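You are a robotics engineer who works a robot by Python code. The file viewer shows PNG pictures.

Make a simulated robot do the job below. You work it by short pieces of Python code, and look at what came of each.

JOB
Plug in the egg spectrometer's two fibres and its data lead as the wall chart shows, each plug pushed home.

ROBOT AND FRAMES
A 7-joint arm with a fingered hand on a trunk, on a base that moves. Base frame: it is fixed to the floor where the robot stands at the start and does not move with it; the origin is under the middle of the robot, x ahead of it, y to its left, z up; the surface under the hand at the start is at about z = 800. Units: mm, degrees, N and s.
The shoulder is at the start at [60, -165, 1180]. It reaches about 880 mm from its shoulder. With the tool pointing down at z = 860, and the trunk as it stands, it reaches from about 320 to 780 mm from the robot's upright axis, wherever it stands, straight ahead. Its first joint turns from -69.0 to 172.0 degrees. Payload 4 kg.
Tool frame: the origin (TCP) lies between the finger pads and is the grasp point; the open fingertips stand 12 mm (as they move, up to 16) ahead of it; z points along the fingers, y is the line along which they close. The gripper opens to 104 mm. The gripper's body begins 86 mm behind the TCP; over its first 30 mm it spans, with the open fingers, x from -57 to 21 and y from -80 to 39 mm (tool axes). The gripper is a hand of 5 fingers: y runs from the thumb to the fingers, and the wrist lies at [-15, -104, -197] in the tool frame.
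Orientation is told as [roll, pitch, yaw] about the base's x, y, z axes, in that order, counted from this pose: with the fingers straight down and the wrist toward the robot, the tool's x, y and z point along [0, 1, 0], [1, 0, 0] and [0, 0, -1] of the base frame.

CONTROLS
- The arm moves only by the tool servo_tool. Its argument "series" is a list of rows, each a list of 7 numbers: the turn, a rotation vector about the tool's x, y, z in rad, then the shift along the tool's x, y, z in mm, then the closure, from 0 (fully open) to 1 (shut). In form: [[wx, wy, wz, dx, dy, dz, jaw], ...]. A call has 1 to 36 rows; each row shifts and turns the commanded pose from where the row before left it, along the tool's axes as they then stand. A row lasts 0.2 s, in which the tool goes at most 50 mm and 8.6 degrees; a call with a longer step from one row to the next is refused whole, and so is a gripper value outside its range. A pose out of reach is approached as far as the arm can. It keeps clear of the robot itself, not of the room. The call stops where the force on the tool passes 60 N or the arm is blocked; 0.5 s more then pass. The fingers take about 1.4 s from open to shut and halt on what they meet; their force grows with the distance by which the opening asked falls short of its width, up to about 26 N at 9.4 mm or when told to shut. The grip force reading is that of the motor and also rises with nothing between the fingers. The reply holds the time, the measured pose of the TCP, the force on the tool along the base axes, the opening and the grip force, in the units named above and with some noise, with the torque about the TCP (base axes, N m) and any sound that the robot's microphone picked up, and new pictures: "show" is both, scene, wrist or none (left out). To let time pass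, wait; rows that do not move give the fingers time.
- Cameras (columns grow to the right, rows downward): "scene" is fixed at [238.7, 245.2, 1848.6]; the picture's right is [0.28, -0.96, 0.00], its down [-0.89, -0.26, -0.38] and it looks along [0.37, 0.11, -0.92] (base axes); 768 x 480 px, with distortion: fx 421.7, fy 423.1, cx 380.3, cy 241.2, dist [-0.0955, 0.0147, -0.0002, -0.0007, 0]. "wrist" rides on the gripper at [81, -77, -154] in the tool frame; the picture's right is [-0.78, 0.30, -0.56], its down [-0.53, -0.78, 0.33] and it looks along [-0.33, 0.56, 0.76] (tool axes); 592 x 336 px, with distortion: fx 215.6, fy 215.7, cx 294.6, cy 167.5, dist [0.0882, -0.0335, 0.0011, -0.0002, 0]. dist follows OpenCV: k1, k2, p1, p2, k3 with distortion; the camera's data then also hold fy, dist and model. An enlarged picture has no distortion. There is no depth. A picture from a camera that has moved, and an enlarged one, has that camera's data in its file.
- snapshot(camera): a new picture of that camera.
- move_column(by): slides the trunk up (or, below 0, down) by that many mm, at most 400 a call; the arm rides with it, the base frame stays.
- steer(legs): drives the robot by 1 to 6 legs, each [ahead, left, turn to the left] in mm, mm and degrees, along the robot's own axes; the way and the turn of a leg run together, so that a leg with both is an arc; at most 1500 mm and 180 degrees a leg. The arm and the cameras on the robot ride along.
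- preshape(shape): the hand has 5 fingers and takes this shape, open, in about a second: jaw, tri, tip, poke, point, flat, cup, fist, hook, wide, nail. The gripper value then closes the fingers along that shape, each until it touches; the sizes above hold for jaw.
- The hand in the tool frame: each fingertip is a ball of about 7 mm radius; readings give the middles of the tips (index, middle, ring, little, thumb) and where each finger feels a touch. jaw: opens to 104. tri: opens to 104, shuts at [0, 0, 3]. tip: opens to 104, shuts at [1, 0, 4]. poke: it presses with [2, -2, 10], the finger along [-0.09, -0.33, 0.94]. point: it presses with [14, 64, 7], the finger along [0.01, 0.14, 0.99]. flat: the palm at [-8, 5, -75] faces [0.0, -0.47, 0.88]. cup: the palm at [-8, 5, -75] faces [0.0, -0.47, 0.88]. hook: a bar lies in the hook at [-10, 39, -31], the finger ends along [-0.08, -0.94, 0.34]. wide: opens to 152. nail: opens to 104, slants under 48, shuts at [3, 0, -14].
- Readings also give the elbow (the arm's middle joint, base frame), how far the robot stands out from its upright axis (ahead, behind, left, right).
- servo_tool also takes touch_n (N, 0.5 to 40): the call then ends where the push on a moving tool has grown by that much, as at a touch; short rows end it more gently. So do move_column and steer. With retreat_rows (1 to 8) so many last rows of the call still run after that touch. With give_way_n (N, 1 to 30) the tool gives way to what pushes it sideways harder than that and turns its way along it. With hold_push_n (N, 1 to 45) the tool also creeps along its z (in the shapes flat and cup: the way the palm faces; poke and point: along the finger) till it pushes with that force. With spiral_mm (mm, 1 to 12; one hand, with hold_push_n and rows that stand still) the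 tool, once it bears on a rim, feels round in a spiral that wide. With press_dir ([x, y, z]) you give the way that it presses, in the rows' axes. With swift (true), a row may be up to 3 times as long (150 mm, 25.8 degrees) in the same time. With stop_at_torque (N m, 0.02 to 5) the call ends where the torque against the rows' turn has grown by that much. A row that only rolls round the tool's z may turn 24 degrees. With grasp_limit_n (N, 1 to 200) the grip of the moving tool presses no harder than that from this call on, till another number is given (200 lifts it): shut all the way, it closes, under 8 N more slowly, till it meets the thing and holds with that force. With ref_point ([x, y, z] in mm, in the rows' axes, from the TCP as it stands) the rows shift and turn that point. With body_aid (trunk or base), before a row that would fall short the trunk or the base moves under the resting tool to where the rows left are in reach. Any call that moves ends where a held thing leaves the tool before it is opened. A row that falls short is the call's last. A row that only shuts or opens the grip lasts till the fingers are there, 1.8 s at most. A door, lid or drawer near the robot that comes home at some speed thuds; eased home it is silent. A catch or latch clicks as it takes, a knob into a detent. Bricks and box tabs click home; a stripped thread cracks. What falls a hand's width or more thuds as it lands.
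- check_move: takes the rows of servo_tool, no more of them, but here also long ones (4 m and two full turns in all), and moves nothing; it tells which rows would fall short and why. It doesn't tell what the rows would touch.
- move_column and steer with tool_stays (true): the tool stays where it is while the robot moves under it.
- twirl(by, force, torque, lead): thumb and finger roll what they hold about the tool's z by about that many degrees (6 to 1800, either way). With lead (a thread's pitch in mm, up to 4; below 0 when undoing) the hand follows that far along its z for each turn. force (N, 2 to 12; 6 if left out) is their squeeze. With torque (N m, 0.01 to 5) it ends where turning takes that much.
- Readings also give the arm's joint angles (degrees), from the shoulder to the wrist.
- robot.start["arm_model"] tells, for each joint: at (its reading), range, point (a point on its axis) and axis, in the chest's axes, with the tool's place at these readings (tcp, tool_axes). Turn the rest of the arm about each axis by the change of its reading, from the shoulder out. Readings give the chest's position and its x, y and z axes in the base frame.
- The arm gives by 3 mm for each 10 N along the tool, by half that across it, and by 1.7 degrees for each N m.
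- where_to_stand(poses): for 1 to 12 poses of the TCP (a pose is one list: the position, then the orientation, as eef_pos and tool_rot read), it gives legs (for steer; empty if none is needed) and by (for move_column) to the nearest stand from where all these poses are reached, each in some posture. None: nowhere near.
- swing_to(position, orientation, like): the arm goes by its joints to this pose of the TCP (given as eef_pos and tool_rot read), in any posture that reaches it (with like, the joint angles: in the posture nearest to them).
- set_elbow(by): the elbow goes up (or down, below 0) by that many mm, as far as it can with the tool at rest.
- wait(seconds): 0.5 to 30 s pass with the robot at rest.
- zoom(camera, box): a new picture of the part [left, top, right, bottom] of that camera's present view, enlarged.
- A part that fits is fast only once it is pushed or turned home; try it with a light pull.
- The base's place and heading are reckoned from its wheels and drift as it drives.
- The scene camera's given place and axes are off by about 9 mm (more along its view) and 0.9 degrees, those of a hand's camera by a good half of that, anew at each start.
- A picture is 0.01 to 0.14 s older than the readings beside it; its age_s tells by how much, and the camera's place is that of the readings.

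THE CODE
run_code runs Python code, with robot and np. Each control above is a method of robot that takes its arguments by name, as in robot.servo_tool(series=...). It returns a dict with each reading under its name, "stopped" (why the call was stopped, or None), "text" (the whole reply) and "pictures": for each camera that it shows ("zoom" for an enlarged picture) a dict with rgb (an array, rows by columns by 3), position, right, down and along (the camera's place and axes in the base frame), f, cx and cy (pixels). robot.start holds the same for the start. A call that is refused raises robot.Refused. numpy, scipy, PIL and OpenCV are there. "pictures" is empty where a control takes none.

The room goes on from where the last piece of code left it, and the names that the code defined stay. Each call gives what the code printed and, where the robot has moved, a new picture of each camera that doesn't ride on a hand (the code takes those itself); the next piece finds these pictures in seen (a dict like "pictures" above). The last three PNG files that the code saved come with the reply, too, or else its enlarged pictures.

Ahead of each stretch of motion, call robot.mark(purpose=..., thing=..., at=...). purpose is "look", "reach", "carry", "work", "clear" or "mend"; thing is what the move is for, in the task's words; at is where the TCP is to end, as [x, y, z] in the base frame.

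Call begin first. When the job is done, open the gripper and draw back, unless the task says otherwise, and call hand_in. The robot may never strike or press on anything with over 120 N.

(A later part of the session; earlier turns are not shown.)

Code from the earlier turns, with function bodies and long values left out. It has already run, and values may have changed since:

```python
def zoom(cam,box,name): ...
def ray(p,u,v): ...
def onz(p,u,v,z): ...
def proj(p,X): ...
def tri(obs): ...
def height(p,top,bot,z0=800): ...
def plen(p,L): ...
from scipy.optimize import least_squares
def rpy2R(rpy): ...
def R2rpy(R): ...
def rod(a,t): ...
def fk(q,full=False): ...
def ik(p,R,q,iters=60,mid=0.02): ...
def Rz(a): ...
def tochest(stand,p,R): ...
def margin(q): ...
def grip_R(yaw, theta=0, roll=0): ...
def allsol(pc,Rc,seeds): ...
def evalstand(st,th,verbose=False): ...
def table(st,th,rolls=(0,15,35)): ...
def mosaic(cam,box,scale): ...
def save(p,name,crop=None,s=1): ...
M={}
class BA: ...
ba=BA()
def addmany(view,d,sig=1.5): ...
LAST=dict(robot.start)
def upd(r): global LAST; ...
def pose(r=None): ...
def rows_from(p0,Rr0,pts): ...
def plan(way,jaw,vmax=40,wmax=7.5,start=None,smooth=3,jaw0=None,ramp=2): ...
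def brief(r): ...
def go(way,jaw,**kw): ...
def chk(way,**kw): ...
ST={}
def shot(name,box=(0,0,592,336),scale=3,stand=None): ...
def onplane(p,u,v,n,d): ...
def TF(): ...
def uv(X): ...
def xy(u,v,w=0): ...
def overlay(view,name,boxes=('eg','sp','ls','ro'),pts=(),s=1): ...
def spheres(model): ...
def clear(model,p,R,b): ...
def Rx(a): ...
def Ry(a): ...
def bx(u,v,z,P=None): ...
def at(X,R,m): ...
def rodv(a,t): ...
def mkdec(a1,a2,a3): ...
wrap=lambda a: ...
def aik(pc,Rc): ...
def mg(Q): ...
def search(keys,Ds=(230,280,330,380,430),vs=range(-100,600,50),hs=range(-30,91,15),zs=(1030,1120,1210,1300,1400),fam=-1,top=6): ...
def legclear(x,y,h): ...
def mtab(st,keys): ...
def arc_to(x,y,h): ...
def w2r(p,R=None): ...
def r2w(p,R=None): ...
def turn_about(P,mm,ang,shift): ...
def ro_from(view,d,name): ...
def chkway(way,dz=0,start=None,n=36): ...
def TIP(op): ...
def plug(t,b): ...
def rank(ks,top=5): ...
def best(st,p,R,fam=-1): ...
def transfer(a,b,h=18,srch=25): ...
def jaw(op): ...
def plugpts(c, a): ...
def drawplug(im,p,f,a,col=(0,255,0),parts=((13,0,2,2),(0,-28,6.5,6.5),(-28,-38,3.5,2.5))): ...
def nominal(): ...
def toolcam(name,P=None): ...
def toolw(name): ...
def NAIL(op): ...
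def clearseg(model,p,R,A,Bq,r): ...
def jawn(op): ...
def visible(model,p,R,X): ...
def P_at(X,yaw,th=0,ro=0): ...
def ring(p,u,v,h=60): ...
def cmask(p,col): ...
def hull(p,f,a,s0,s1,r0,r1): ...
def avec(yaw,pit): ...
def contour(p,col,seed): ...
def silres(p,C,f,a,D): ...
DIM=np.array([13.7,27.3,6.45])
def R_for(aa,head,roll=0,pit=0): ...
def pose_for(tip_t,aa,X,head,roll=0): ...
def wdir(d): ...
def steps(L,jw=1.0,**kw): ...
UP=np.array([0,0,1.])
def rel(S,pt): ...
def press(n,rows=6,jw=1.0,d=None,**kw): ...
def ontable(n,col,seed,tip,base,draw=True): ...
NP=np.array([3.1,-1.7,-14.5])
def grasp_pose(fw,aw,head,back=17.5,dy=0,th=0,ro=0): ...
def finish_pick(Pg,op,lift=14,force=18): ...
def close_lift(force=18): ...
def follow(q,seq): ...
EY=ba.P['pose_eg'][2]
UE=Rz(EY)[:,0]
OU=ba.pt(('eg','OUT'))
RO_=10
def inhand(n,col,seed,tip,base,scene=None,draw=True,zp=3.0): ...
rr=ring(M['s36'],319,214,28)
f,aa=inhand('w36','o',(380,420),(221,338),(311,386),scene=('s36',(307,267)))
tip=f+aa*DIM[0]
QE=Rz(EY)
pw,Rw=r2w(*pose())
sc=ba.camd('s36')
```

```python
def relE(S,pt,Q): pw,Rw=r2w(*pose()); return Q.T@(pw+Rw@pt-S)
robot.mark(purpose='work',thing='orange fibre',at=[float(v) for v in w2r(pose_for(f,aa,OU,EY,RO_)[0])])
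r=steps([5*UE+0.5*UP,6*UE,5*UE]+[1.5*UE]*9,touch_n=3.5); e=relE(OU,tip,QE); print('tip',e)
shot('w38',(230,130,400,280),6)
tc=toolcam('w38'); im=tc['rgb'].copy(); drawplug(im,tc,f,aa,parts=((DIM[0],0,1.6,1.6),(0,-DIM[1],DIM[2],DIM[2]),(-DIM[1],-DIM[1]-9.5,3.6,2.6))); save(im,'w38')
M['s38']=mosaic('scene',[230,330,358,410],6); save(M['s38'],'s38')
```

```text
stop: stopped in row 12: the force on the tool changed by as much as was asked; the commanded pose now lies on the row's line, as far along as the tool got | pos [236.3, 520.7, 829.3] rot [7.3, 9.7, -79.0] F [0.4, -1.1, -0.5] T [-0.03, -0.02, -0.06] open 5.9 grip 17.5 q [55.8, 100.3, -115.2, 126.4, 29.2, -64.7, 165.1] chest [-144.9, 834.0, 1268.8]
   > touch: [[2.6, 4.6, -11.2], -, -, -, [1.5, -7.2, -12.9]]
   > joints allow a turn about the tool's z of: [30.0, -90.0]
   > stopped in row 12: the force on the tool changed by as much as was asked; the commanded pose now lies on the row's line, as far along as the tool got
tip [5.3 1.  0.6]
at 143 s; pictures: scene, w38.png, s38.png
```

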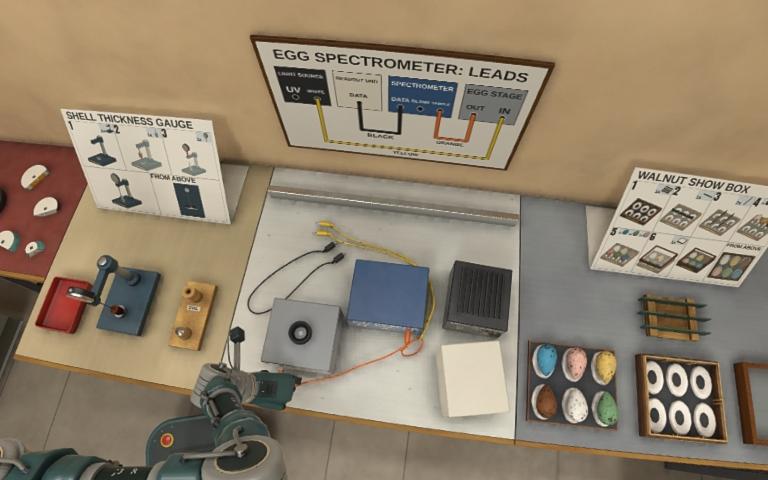

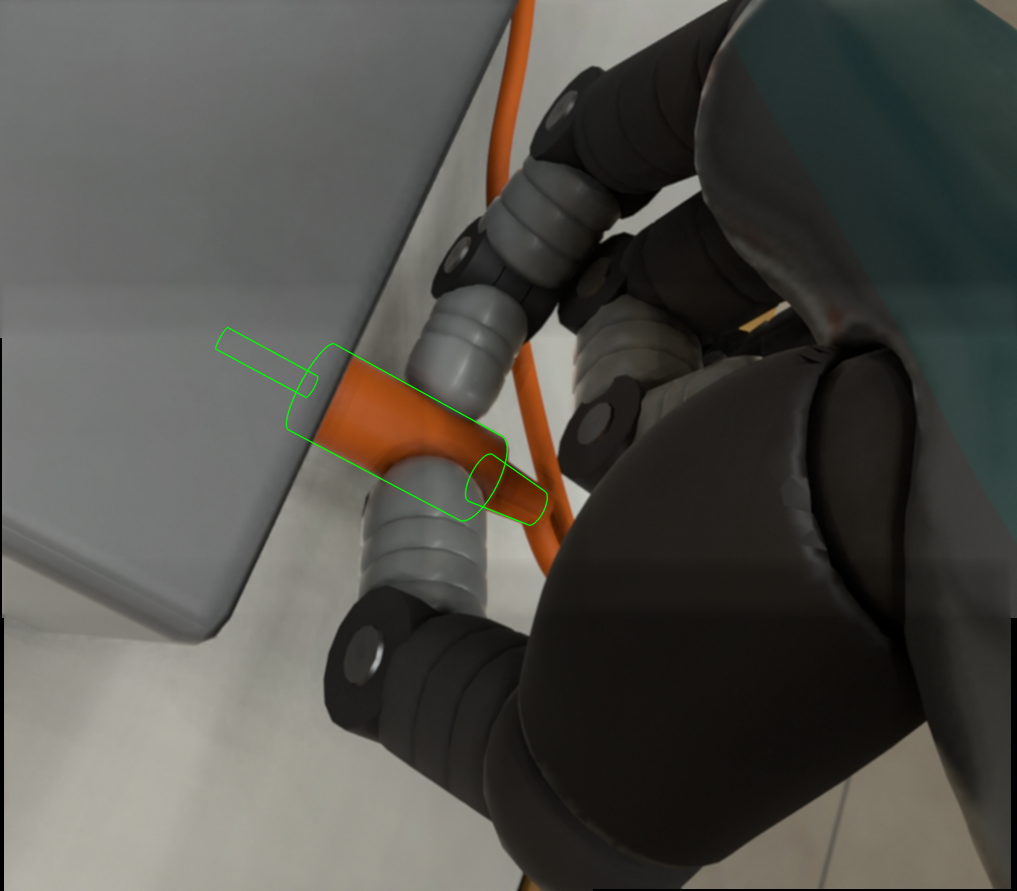

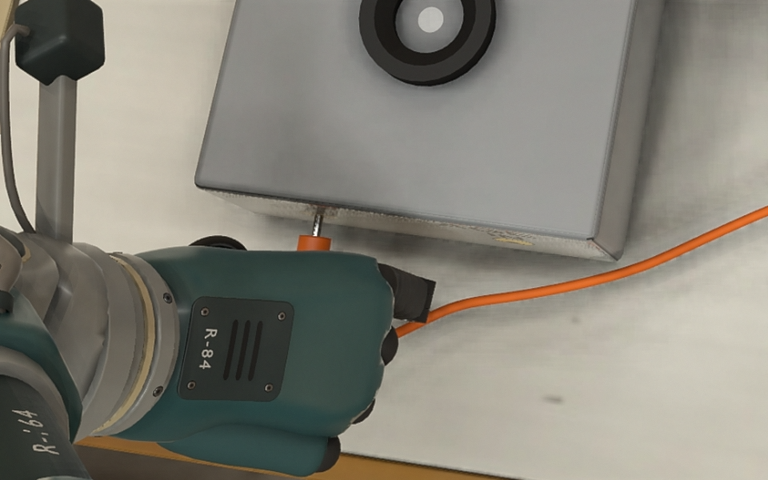

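```python
r=press(16,11,d=UE); print('tip',relE(OU,tip,QE))
M['s39']=mosaic('scene',[230,330,358,410],6); save(M['s39'],'s39')
shot('w39',(230,130,400,280),6)
tc=toolcam('w39'); im=tc['rgb'].copy(); drawplug(im,tc,f,aa,parts=((DIM[0],0,1.6,1.6),(0,-DIM[1],DIM[2],DIM[2]),(-DIM[1],-DIM[1]-9.5,3.6,2.6))); save(im,'w39')
```

```text
stop: None | pos [245.5, 522.2, 829.1] rot [7.0, 9.7, -79.4] F [-15.9, -0.8, 3.4] T [0.01, -0.19, -0.07] open 6.0 grip 18.1 q [56.2, 99.4, -113.9, 124.8, 31.7, -64.9, 163.3] chest [-150.4, 835.2, 1269.8]
   > mean force: [-11.18, -1.86, 1.56]
   > touch: [[3.5, 3.9, -11.0], -, -, -, [0.0, -7.7, -13.6]]
   > joints allow a turn about the tool's z of: [30.0, -90.0]
tip [14.7  0.8  0.2]
at 145 s; pictures: scene, s39.png, w39.png
```

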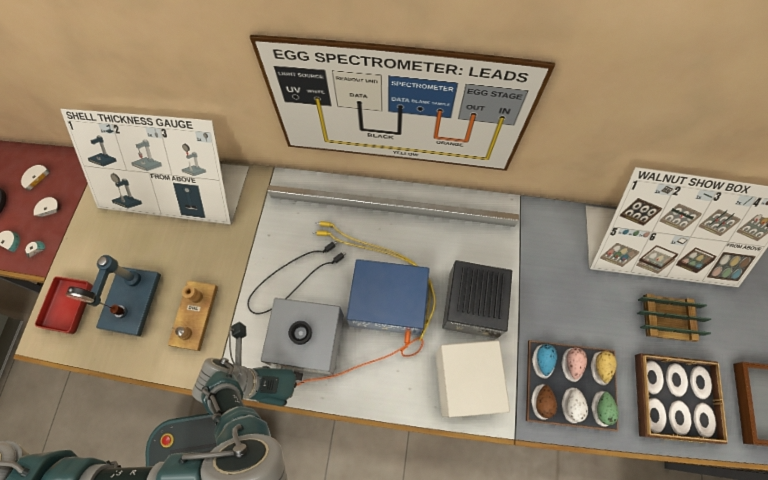

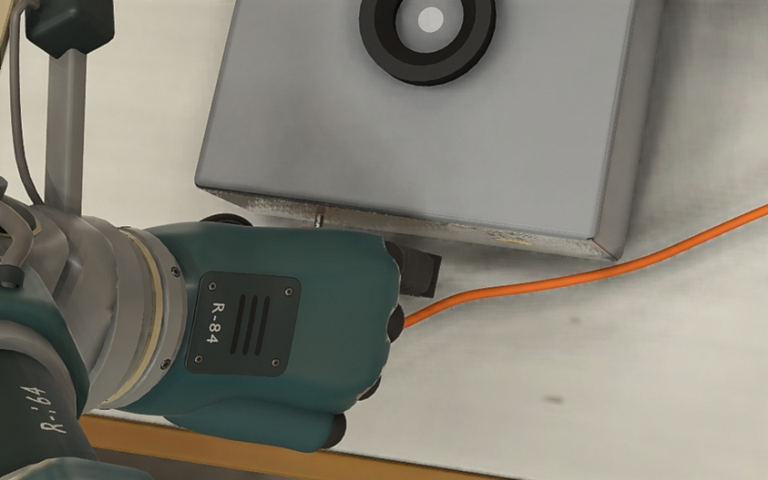

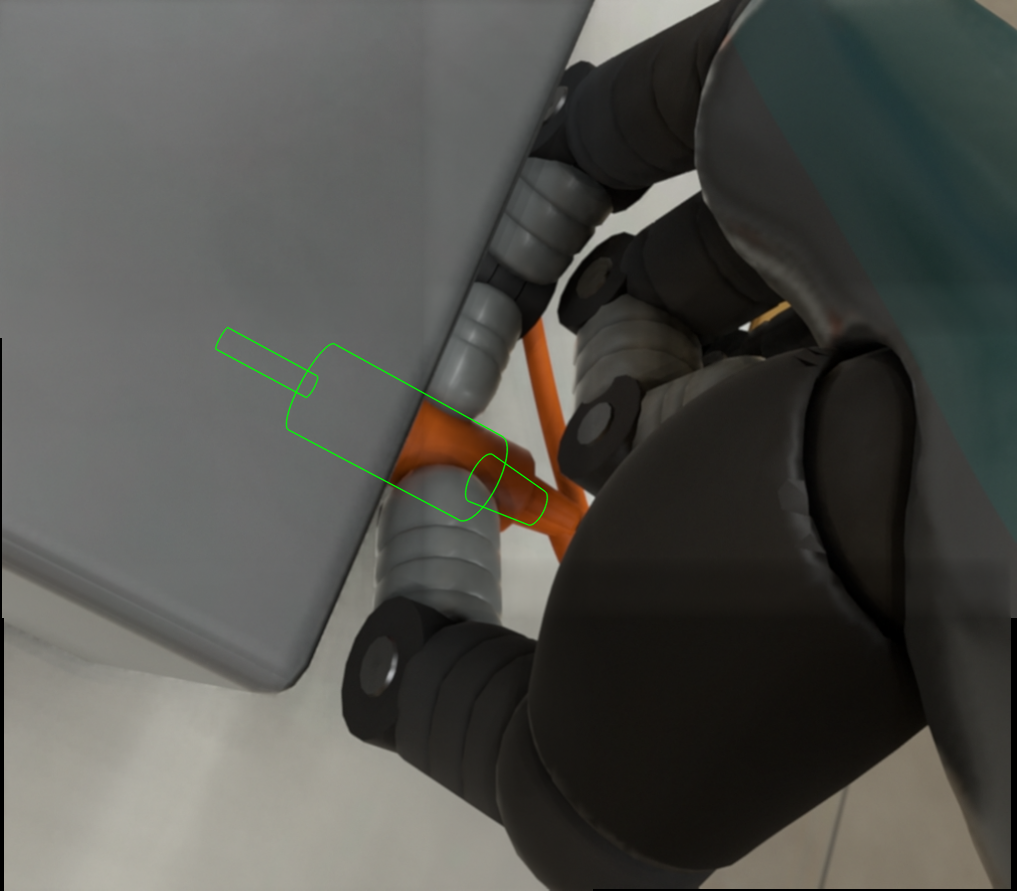

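```python
VE=QE[:,1]
p,R=pose(); d_=R.T@wdir(0.7*VE+0.3*UP)
rows=[[0,0,0,*map(float,d_),1.0]]*3+[[0,0,0,0,0,0,1.0]]*5
r=upd(robot.servo_tool(series=rows,hold_push_n=19,press_dir=[float(v) for v in R.T@wdir(UE)],grasp_limit_n=23)); brief(r); print('tip',relE(OU,tip,QE),r['fingertips'])
M['s40']=mosaic('scene',[230,330,358,410],6); save(M['s40'],'s40')
shot('w40',(230,130,400,280),6)
tc=toolcam('w40'); im=tc['rgb'].copy(); drawplug(im,tc,f,aa,parts=((DIM[0],0,1.6,1.6),(0,-DIM[1],DIM[2],DIM[2]),(-DIM[1],-DIM[1]-9.5,3.6,2.6))); save(im,'w40')
```

```text
stop: None | pos [250.9, 524.3, 830.2] rot [6.7, 9.7, -79.7] F [-18.6, -2.7, 1.5] T [0.05, -0.25, -0.03] open 5.6 grip 23.0 q [56.5, 98.8, -113.1, 124.4, 33.0, -65.6, 162.5] chest [-150.7, 834.7, 1269.8]
   > mean force: [-16.04, -3.12, 0.12]
   > touch: [[2.2, 4.0, -10.0], -, -, -, [1.3, -7.0, -11.7]]
   > joints allow a turn about the tool's z of: [30.0, -90.0]
   > heard: snap
tip [20.4  1.8  1.1] [[3.7, 8.2, -13.1], [-8.1, -2.7, -58.9], [-24.9, -5.1, -64.8], [-37.1, -6.4, -71.0], [2.5, -12.4, -14.8]]
at 148 s; pictures: scene, s40.png, w40.png
```

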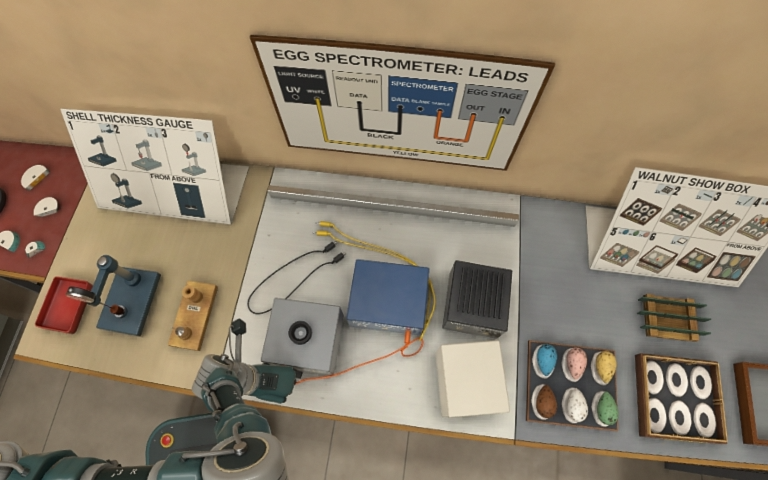

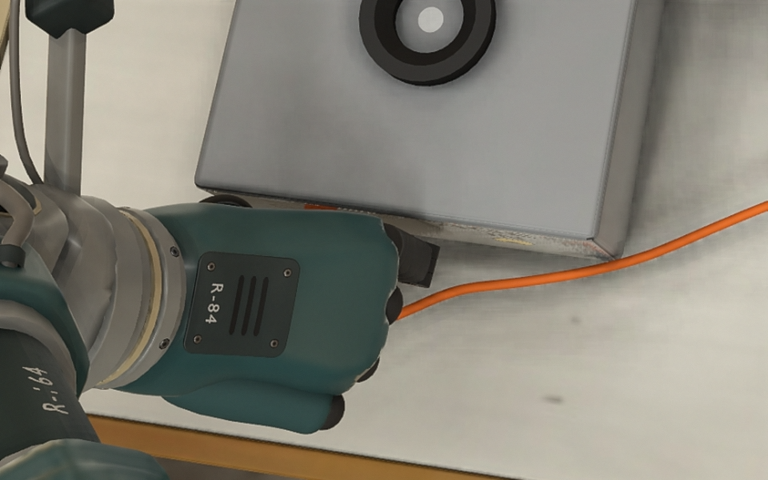

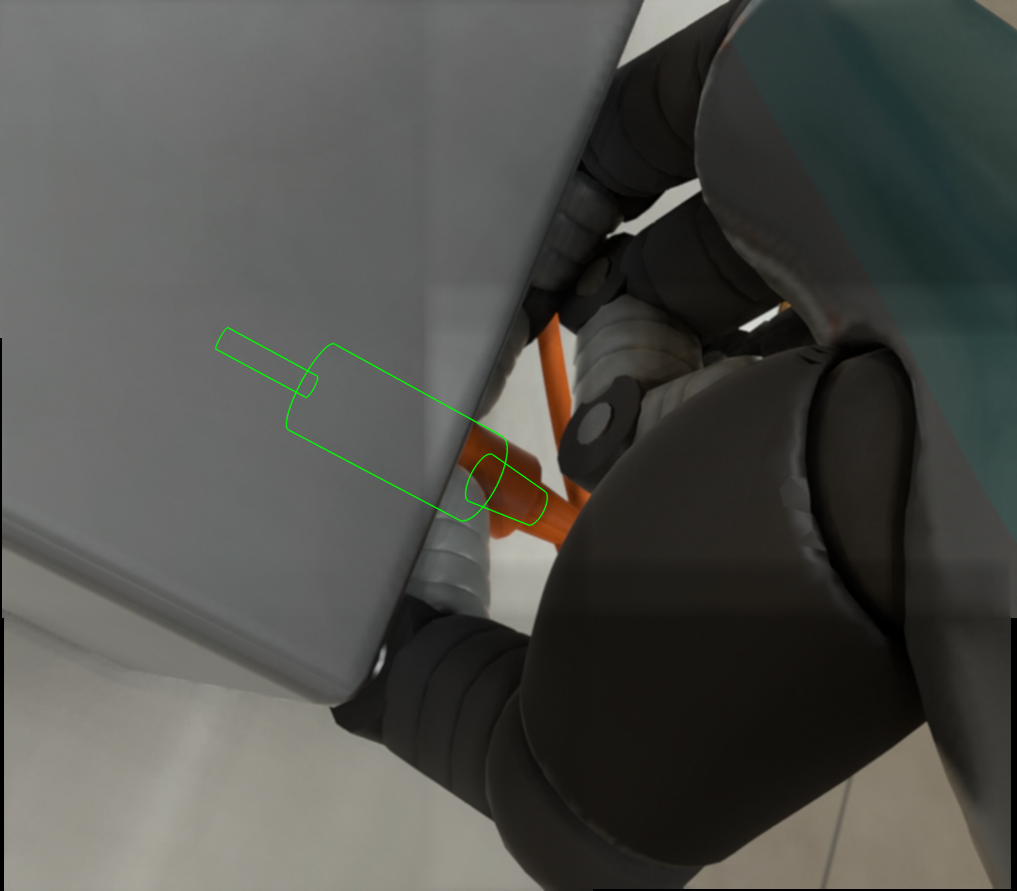

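```python
r=steps([-2.5*UE]*4+[-1.5*UE]*2+[0*UE]*3,grasp_limit_n=18); print('tip',relE(OU,tip,QE))
```

```text
stop: None | pos [250.9, 524.9, 829.9] rot [7.4, 9.8, -79.1] F [3.4, -1.5, 0.7] T [0.06, -0.02, 0.02] open 5.6 grip 17.6 q [55.8, 99.4, -113.2, 125.3, 31.3, -65.1, 163.7] chest [-143.4, 834.7, 1270.5]
   > mean force: [2.52, -1.9, 1.06]
   > touch: [[1.9, 5.2, -10.0], -, -, -, [1.5, -7.3, -12.1]]
   > joints allow a turn about the tool's z of: [30.0, -90.0]
tip [20.3  2.7  1.3]
at 150 s; pictures: scene
```

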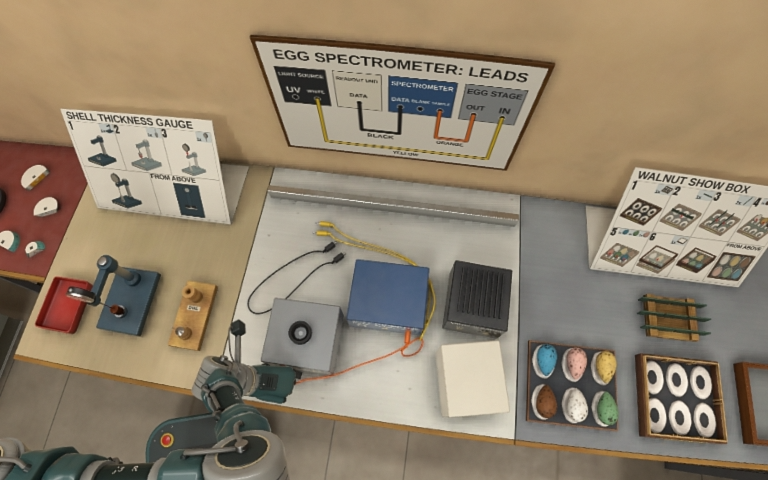

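```python
p,R=pose(); d_=R.T@wdir(1.6*UE-0.8*VE)
robot.mark(purpose='clear',thing='orange fibre',at=[float(v) for v in p+[-8,0,100]])
r=upd(robot.servo_tool(series=[[0,0,0,*map(float,d_),1.0],[0,0,0,0,0,0,jawn(24)]])); brief(r)
p,R=r2w(*pose()); X0=p+R@NP
wayw=[(p-9*UE+[0,0,40],R),P_at(X0-8*UE+[0,0,105],25,0,5),P_at(xy(20,135,145),70),P_at(xy(165,125,120),105)]
rows,pts=plan([w2r(*w) for w in wayw],1,vmax=34); print([clear(NAIL(24),*r2w(pp,RR),'eg')[0] for pp,RR,j in pts])
r=chk([w2r(*w) for w in wayw])
if 'every row' in r['text']:
    go([w2r(*w) for w in wayw[:2]],jawn(24),vmax=34) if False else None
    robot.mark(purpose='reach',thing='yellow fibre',at=[float(v) for v in w2r(xy(232,128,0))])
    go([w2r(*w) for w in wayw],jawn(24),vmax=34)
    shot('w41',(150,60,420,290),5); ba.view('w41',M['w41'],stand=3)
    M['s41']=mosaic('scene',[240,200,520,440],3); ba.view('s41',M['s41']); save(M['s41'],'s41')
    zoom('scene',[255,350,319,390],'z11')
```

```text
stop: None | pos [249.8, 523.4, 830.7] rot [7.2, 9.8, -79.2] F [0.4, 0.4, 0.3] T [0.02, 0.0, 0.0] open 25.0 grip 0.1 q [55.8, 99.4, -113.2, 125.0, 31.5, -65.0, 163.4] chest [-145.3, 834.8, 1269.4]
   > joints allow a turn about the tool's z of: [30.0, -90.0]
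[6.1, 10.8, 19.1, 35.2, 44.3, 49.7, 51.4, 51.1, 50.6, 49.3, 47.9, 44.9, 48.9, 55.5, 71.0, 85.2, 93.0]
16 rows: every row is in reach
fingertips at the last pose, as now bent (base frame): [[570.0, 564.0, 922.0], [549.0, 548.0, 956.0], [551.0, 530.0, 965.0], [553.0, 519.0, 970.0], [531.0, 553.0, 923.0]]
stop: None | pos [550.8, 557.0, 907.6] rot [0.0, -0.1, 14.9] F [0.2, 0.2, 0.4] T [0.02, -0.03, 0.03] open 24.9 grip 0.0 q [52.9, 85.2, -78.4, 78.9, 85.1, -27.6, 10.1] chest [-143.1, 835.0, 1269.8]
   > joints allow a turn about the tool's z of: [0.0, 0.0]
   rows 17 err [-0.6  0.7  0.5] [ 0.  -0.1 -0.3]
at 156 s; pictures: scene, w41.png, s41.png, z11.png
```

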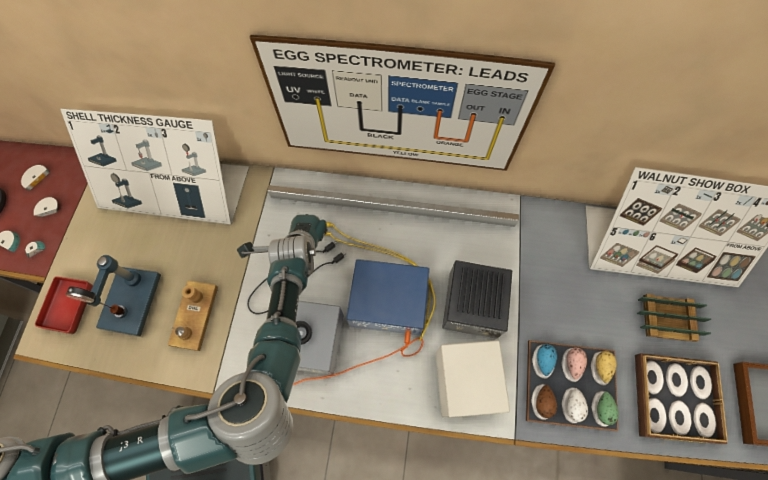

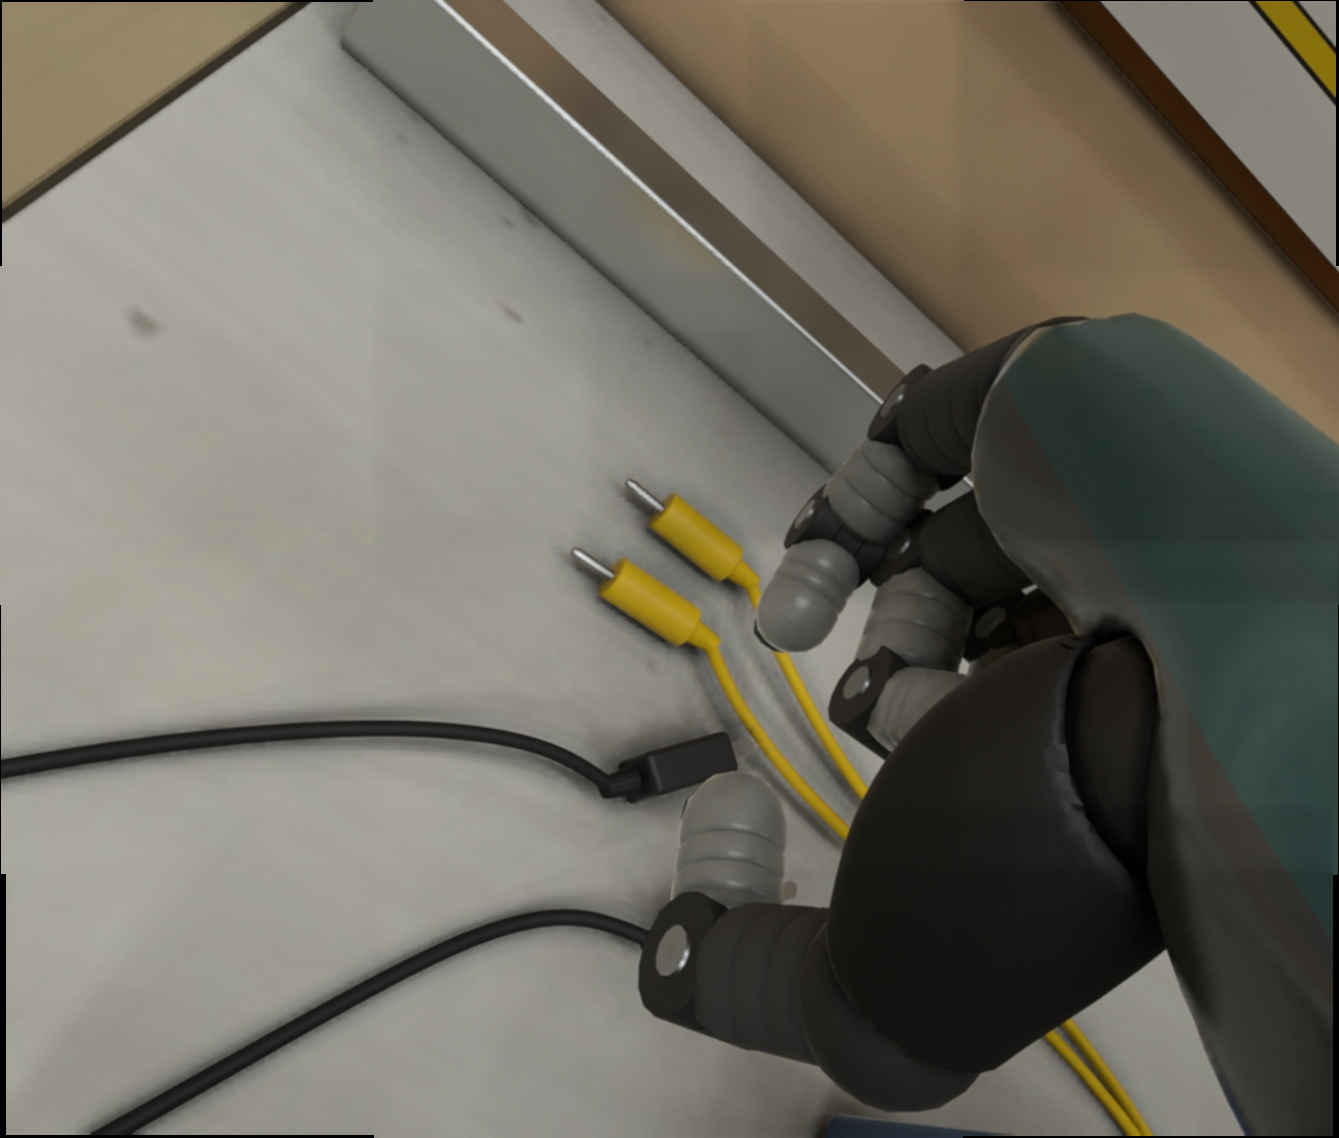

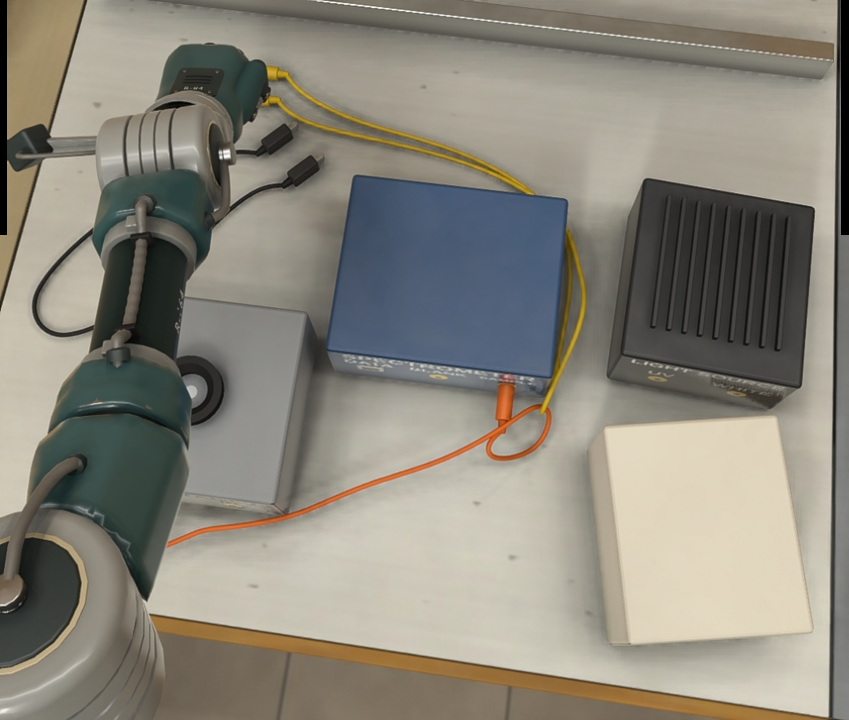

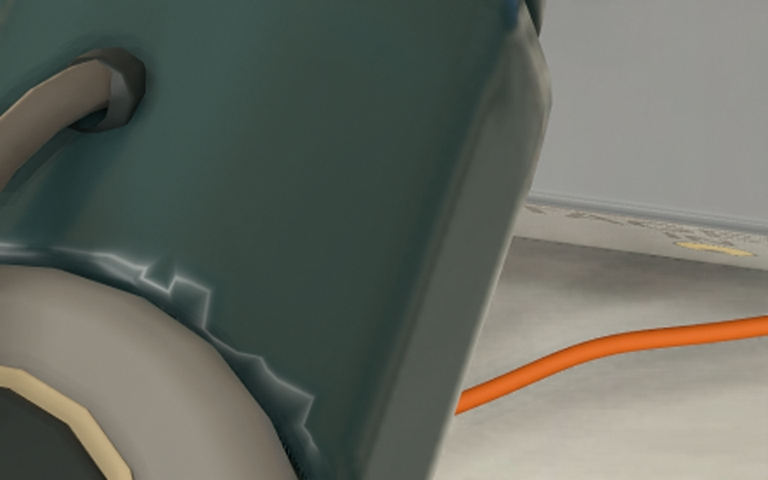

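```python
import inspect, time
print(type(M['w41']), M['w41'].keys())
save(M['w41'],'a_w41.png')
save(M['s41'],'a_s41.png')
print(M['w41']['rgb'].shape, M['s41']['rgb'].shape)
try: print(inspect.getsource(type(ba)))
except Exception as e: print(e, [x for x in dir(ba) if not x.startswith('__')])
```

```text
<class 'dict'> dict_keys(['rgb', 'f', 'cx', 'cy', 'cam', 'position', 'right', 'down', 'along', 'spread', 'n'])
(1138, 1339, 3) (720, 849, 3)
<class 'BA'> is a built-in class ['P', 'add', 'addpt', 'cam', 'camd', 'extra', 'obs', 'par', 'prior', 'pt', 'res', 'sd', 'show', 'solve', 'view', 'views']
at 156 s; pictures: a_w41.png.png, a_s41.png.png
```

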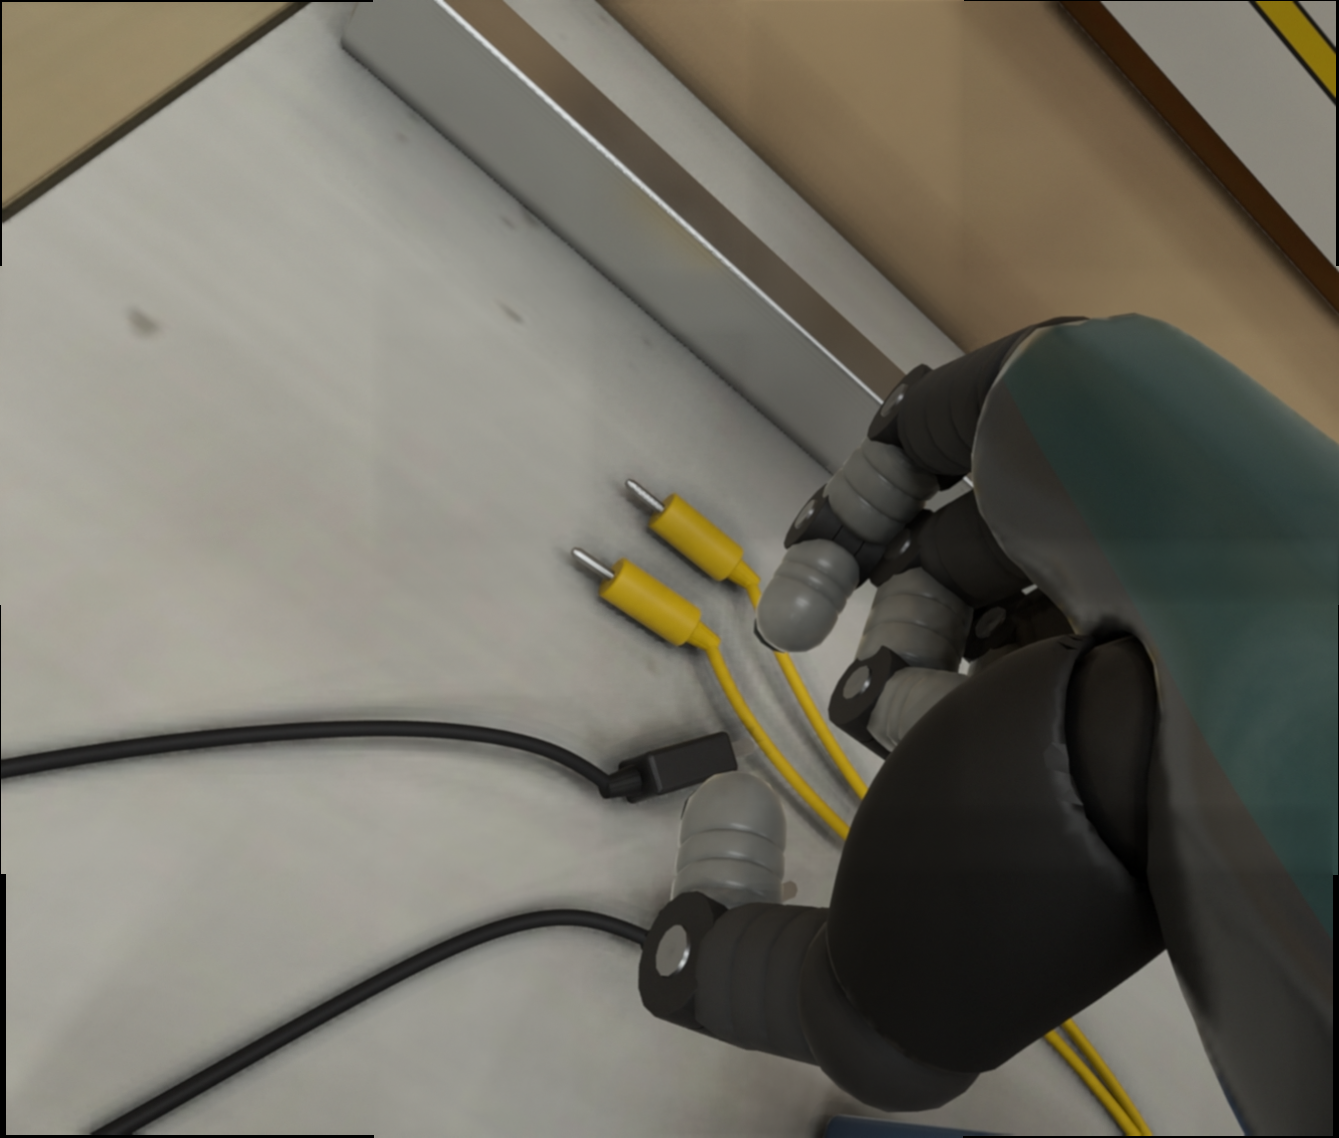

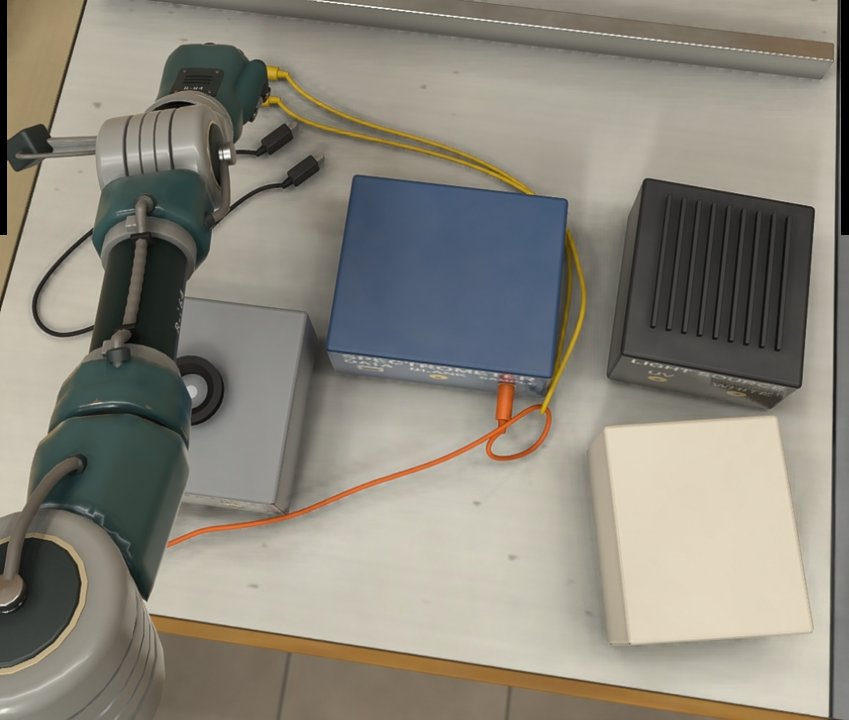

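```python
np.set_printoptions(precision=2,suppress=True,linewidth=180)
for k,v in ba.P.items():
    if not k.startswith('v_') and len(ba.P)<400: print(k,v)
print({k:v for k,v in LAST.items() if k not in ('pictures','text')})
print(ST, DIM)
print([o[1:4] for o in ba.obs if o[0] in('w41','s41')])
```

```text
68.8]\nchest axes: [[0.8909, 0.4543, -0.0001], [-0.4543, 0.8909, 0.004], [0.0019, -0.0035, 1.0]]", 'time': 139.6, 'eef_pos': [211.3, 516.0, 828.0], 'tool_rot': [7.2, 9.8, -79.2], 'ft_force': [-0.5, 0.3, 0.2], 'wrist_torque': [-0.04, 0.0, 0.02], 'opening': 5.6, 'finger_force': 18.4, 'shape': 'nail', 'fingertips': [[4.4, 8.3, -14.3], [-8.1, -2.7, -58.9], [-24.9, -5.1, -64.8], [-37.1, -6.4, -71.0], [2.7, -12.1, -15.2]], 'touch': [[2.0, 4.3, -10.6], None, None, None, [3.0, -7.2, -13.4]], 'joint angles': [54.7, 101.8, -118.5, 128.8, 24.6, -64.1, 168.6], 'elbow': [91.8, 398.6, 1292.6], "joints allow a turn about the tool's z of": [40.0, -90.0], 'trunk travel left (down, up)': [-765.0, 145.0], 'robot x, y, heading': [-147.3, 840.9, 27.2], 'stands out': [240.0, 240.0, 240.0, 576.0], 'chest position': [-145.1, 834.0, 1268.8], 'chest axes': [[0.8909, 0.4543, -0.0001], [-0.4543, 0.8909, 0.004], [0.0019, -0.0035, 1.0]]}, 'w38': {'stopped': "stopped in row 12: the force on the tool changed by as much as was asked; the commanded pose now lies on the row's line, as far along as the tool got", 'text': "time: 142.5\neef_pos: [236.3, 520.7, 829.3]\ntool_rot: [7.3, 9.7, -79.0]\nft_force: [0.4, -1.1, -0.5]\nwrist_torque: [-0.03, -0.02, -0.06]\nopening: 5.9\nfinger_force: 17.5\nshape: nail\nfingertips: [[4.4, 8.3, -14.3], [-8.1, -2.7, -58.9], [-24.9, -5.1, -64.8], [-37.1, -6.4, -71.0], [1.2, -12.2, -15.6]]\ntouch: [[2.6, 4.6, -11.2], -, -, -, [1.5, -7.2, -12.9]]\njoint angles: [55.8, 100.3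, -115.2, 126.4, 29.2, -64.7, 165.1]\nelbow: [100.3, 398.4, 1287.7]\njoints allow a turn about the tool's z of: [30.0, -90.0]\ntrunk travel left (down, up): [-765.0, 145.0]\nrobot x, y, heading: [-147.3, 840.9, 27.2]\nstands out: [240.0, 240.0, 240.0, 576.0]\nchest position: [-144.9, 834.0, 1268.8]\nchest axes: [[0.8907, 0.4545, -0.0003], [-0.4545, 0.8907, 0.0041], [0.0021, -0.0035, 1.0]]\nstopped in row 12: the force on the tool changed by as much as was asked; the commanded pose now lies on the row's line, as far along as the tool got", 'time': 142.5, 'eef_pos': [236.3, 520.7, 829.3], 'tool_rot': [7.3, 9.7, -79.0], 'ft_force': [0.4, -1.1, -0.5], 'wrist_torque': [-0.03, -0.02, -0.06], 'opening': 5.9, 'finger_force': 17.5, 'shape': 'nail', 'fingertips': [[4.4, 8.3, -14.3], [-8.1, -2.7, -58.9], [-24.9, -5.1, -64.8], [-37.1, -6.4, -71.0], [1.2, -12.2, -15.6]], 'touch': [[2.6, 4.6, -11.2], None, None, None, [1.5, -7.2, -12.9]], 'joint angles': [55.8, 100.3, -115.2, 126.4, 29.2, -64.7, 165.1], 'elbow': [100.3, 398.4, 1287.7], "joints allow a turn about the tool's z of": [30.0, -90.0], 'trunk travel left (down, up)': [-765.0, 145.0], 'robot x, y, heading': [-147.3, 840.9, 27.2], 'stands out': [240.0, 240.0, 240.0, 576.0], 'chest position': [-144.9, 834.0, 1268.8], 'chest axes': [[0.8907, 0.4545, -0.0003], [-0.4545, 0.8907, 0.0041], [0.0021, -0.0035, 1.0]], 'stopped in row 12': "the force on the tool changed by as much as was asked; the commanded pose now lies on the row's line, as far along as the tool got"}, 'w39': {'stopped': None, 'text': "time: 145.1\neef_pos: [245.5, 522.2, 829.1]\ntool_rot: [7.0, 9.7, -79.4]\nft_force: [-15.9, -0.8, 3.4]\nmean force: [-11.18, -1.86, 1.56]\nwrist_torque: [0.01, -0.19, -0.07]\nopening: 6.0\nfinger_force: 18.1\nshape: nail\nfingertips: [[5.0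, 9.5, -14.0], [-8.1, -2.7, -58.9], [-24.9, -5.1, -64.8], [-37.1, -6.4, -71.0], [0.5, -12.2, -14.9]]\ntouch: [[3.5, 3.9, -11.0], -, -, -, [0.0, -7.7, -13.6]]\njoint angles: [56.2, 99.4, -113.9, 124.8, 31.7, -64.9, 163.3]\nelbow: [101.9, 402.4, 1288.5]\njoints allow a turn about the tool's z of: [30.0, -90.0]\ntrunk travel left (down, up): [-765.0, 145.0]\nrobot x, y, heading: [-147.4, 840.9, 27.2]\nstands out: [241.0, 240.0, 240.0, 574.0]\nchest position: [-150.4, 835.2, 1269.8]\nchest axes: [[0.891, 0.4541, 0.0024], [-0.4541, 0.891, 0.0027], [-0.0009, -0.0035, 1.0]]", 'time': 145.1, 'eef_pos': [245.5, 522.2, 829.1], 'tool_rot': [7.0, 9.7, -79.4], 'ft_force': [-15.9, -0.8, 3.4], 'mean force': [-11.18, -1.86, 1.56], 'wrist_torque': [0.01, -0.19, -0.07], 'opening': 6.0, 'finger_force': 18.1, 'shape': 'nail', 'fingertips': [[5.0, 9.5, -14.0], [-8.1, -2.7, -58.9], [-24.9, -5.1, -64.8], [-37.1, -6.4, -71.0], [0.5, -12.2, -14.9]], 'touch': [[3.5, 3.9, -11.0], None, None, None, [0.0, -7.7, -13.6]], 'joint angles': [56.2, 99.4, -113.9, 124.8, 31.7, -64.9, 163.3], 'elbow': [101.9, 402.4, 1288.5], "joints allow a turn about the tool's z of": [30.0, -90.0], 'trunk travel left (down, up)': [-765.0, 145.0], 'robot x, y, heading': [-147.4, 840.9, 27.2], 'stands out': [241.0, 240.0, 240.0, 574.0], 'chest position': [-150.4, 835.2, 1269.8], 'chest axes': [[0.891, 0.4541, 0.0024], [-0.4541, 0.891, 0.0027], [-0.0009, -0.0035, 1.0]]}, 'w40': {'stopped': None, 'text': "time: 147.5\neef_pos: [250.9, 524.3, 830.2]\ntool_rot: [6.7, 9.7, -79.7]\nft_force: [-18.6, -2.7, 1.5]\nmean force: [-16.04, -3.12, 0.12]\nwrist_torque: [0.05, -0.25, -0.03]\nopening: 5.6\nfinger_force: 23.0\nshape: nail\nfingertips: [[3.7, 8.2, -13.1], [-8.1, -2.7, -58.9], [-24.9, -5.1, -64.8], [-37.1, -6.4, -71.0], [2.5, -12.4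, -14.8]]\ntouch: [[2.2, 4.0, -10.0], -, -, -, [1.3, -7.0, -11.7]]\njoint angles: [56.5, 98.8, -113.1, 124.4, 33.0, -65.6, 162.5]\nelbow: [105.9, 402.3, 1279.6]\njoints allow a turn about the tool's z of: [30.0, -90.0]\ntrunk travel left (down, up): [-765.0, 145.0]\nrobot x, y, heading: [-147.5, 840.9, 27.2]\nstands out: [248.0, 241.0, 240.0, 575.0]\nchest position: [-150.7, 834.7, 1269.8]\nchest axes: [[0.891, 0.454, 0.0028], [-0.454, 0.891, 0.0029], [-0.0012, -0.0038, 1.0]]\nheard: snap", 'time': 147.5, 'eef_pos': [250.9, 524.3, 830.2], 'tool_rot': [6.7, 9.7, -79.7], 'ft_force': [-18.6, -2.7, 1.5], 'mean force': [-16.04, -3.12, 0.12], 'wrist_torque': [0.05, -0.25, -0.03], 'opening': 5.6, 'finger_force': 23.0, 'shape': 'nail', 'fingertips': [[3.7, 8.2, -13.1], [-8.1, -2.7, -58.9], [-24.9, -5.1, -64.8], [-37.1, -6.4, -71.0], [2.5, -12.4, -14.8]], 'touch': [[2.2, 4.0, -10.0], None, None, None, [1.3, -7.0, -11.7]], 'joint angles': [56.5, 98.8, -113.1, 124.4, 33.0, -65.6, 162.5], 'elbow': [105.9, 402.3, 1279.6], "joints allow a turn about the tool's z of": [30.0, -90.0], 'trunk travel left (down, up)': [-765.0, 145.0], 'robot x, y, heading': [-147.5, 840.9, 27.2], 'stands out': [248.0, 241.0, 240.0, 575.0], 'chest position': [-150.7, 834.7, 1269.8], 'chest axes': [[0.891, 0.454, 0.0028], [-0.454, 0.891, 0.0029], [-0.0012, -0.0038, 1.0]], 'heard': 'snap'}, 'w41': {'stopped': None, 'text': "time: 155.7\neef_pos: [550.8, 557.0, 907.6]\ntool_rot: [0.0, -0.1, 14.9]\nft_force: [0.2, 0.2, 0.4]\nwrist_torque: [0.02, -0.03, 0.03]\nopening: 24.9\nfinger_force: 0.0\nshape: nail\nfingertips: [[1.8, 20.3, -13.8], [-7.5, -3.0, -47.0], [-24.8, -7.0, -54.9], [-35.6, -8.0, -61.8], [1.5, -19.3, -15.2]]\njoint angles: [52.9, 85.2, -78.4, 78.9, 85.1, -27.6, 10.1]\nelbow: [169.3, 440.3, 1244.5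]\njoints allow a turn about the tool's z of: [0.0, 0.0]\ntrunk travel left (down, up): [-765.0, 145.0]\nrobot x, y, heading: [-147.3, 840.9, 27.2]\nstands out: [555.0, 240.0, 240.0, 636.0]\nchest position: [-143.1, 835.0, 1269.8]\nchest axes: [[0.8909, 0.4543, -0.0014], [-0.4543, 0.8909, 0.0045], [0.0033, -0.0033, 1.0]]", 'time': 155.7, 'eef_pos': [550.8, 557.0, 907.6], 'tool_rot': [0.0, -0.1, 14.9], 'ft_force': [0.2, 0.2, 0.4], 'wrist_torque': [0.02, -0.03, 0.03], 'opening': 24.9, 'finger_force': 0.0, 'shape': 'nail', 'fingertips': [[1.8, 20.3, -13.8], [-7.5, -3.0, -47.0], [-24.8, -7.0, -54.9], [-35.6, -8.0, -61.8], [1.5, -19.3, -15.2]], 'joint angles': [52.9, 85.2, -78.4, 78.9, 85.1, -27.6, 10.1], 'elbow': [169.3, 440.3, 1244.5], "joints allow a turn about the tool's z of": [0.0, 0.0], 'trunk travel left (down, up)': [-765.0, 145.0], 'robot x, y, heading': [-147.3, 840.9, 27.2], 'stands out': [555.0, 240.0, 240.0, 636.0], 'chest position': [-143.1, 835.0, 1269.8], 'chest axes': [[0.8909, 0.4543, -0.0014], [-0.4543, 0.8909, 0.0045], [0.0033, -0.0033, 1.0]]}} [13.7  27.3   6.45]
[]
at 156 s; pictures: none, as the robot has not moved
```

```python
for k,v in ba.P.items():
    if not k.startswith('v_'): print(k,v)
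print('w41' in ba.views, 's41' in ba.views)
fy1,ay1,hy1=ontable('w41','y',(697,538),(626,481),(662,510))
fy2,ay2,hy2=ontable('w41','y',(650,603),(572,550),(611,576))
p=ba.camd('w41'); zt=ba.P['zt'][0]
for nm,px,h in [('m1',(142,322),0),('rail foot',(342,46),0),('rail foot2',(830,470),0),('k1 bootend',(604,788),8),('k1 top rear',(650,757),17),('k1 top front',(727,733),17)]:
    X=onz(p,*px,zt+h); print(nm,X,uv(X))
```

```text
scene [-12.64   4.31  -0.32   0.23  -0.89   0.16]
wrist [ 0.27  0.12 -0.87  0.09 -0.75  0.35]
zt [801.58]
pose_eg [344.65 494.68   8.99]
dim_eg [156.48 147.79  87.  ]
pose_sp [492.99 328.89   9.2 ]
dim_sp [177.39 147.62  87.2 ]
pose_ls [545.48 121.39   5.62]
dim_ls [138.19 147.69  96.54]
pose_ro [311.16 300.17  24.37]
dim_ro [127.95 148.09 120.95]
sock_OUT [40.34 38.63]
sock_IN [-40.1   38.95]
sock_UV [31.6  38.65]
sock_WHITE [-32.6   38.63]
sock_DATA [56.52 38.72]
sock_BLANK [ 0.13 38.68]
sock_SAMPLE [-56.12  38.63]
sock_RDATA [-0.21 35.52]
p_m1 [580.18 695.  ]
p_m2 [681.56 408.55]
p_m3 [405.29 162.65]
p_m4 [431.47  53.16]
p_m5 [225.93 414.26]
p_m6 [257.17 416.95]
p_m7 [396.74 219.47]
p_m8 [388.71 119.64]
p_m9 [522.35 654.58]
p_y1t [646.46 647.16 808.05]
p_y2t [608.07 637.9  807.99]
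p_y1b [658.29 599.39 808.08]
p_y2b [620.7  590.11 807.95]
p_k1b [571.28 531.94 813.29]
p_k2b [549.17 499.77 812.68]
p_cup [345.21 495.57 889.48]
p_tj [154.45 669.27]
p_tc [  70.18 1228.25]
p_post [359.17 799.86 872.31]
p_b1 [128.78 159.15 250.  ]
p_b2 [190.17 185.14 954.63]
p_b3 [167.41  93.32 250.  ]
p_m10 [281.83 153.84]
p_m11 [301.08 172.65]
st1 [-0.85 -0.74  0.11]
p_fl1 [-535.38  356.69   -0.05]
p_fl2 [-629.13  960.33    0.06]
p_fl3 [-719.05 1560.67    0.06]
pose_ro2 [341.41 182.67  27.7 ]
pose_ro3 [350.9  143.13  20.67]
pose_ro4 [356.36  98.78  20.06]
p_o1t [640.24 331.62 808.18]
p_o2t [604.77 311.5  808.05]
p_o2b [630.63 267.1  808.03]
p_o1b [666.28 287.22 808.05]
st2 [-1.8  -4.59 -0.08]
p_o2t_ [601.76 310.21 808.08]
p_o2b_ [629.42 266.79 808.08]
st3 [-1.17 -3.84 -0.23]
True True
front [650.5  570.2  808.03] heading 98.1 uv [267.89 124.32   6.45]
front [621.19 568.73 808.03] heading 102.7 uv [238.72 127.56   6.45]
m1 [580.87 696.85 801.58] [219.41 260.47   0.  ]
rail foot [690.93 734.76 801.58] [334.11 280.29   0.  ]
rail foot2 [720.75 533.45 801.58] [331.36  76.81   0.  ]
k1 bootend [572.32 534.89 809.58] [185.07 101.97   8.  ]
k1 top rear [583.17 532.38 818.58] [195.37  97.75  17.  ]
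k1 top front [604.71 518.3  818.58] [214.38  80.41  17.  ]
at 156 s; pictures: ot.png
```

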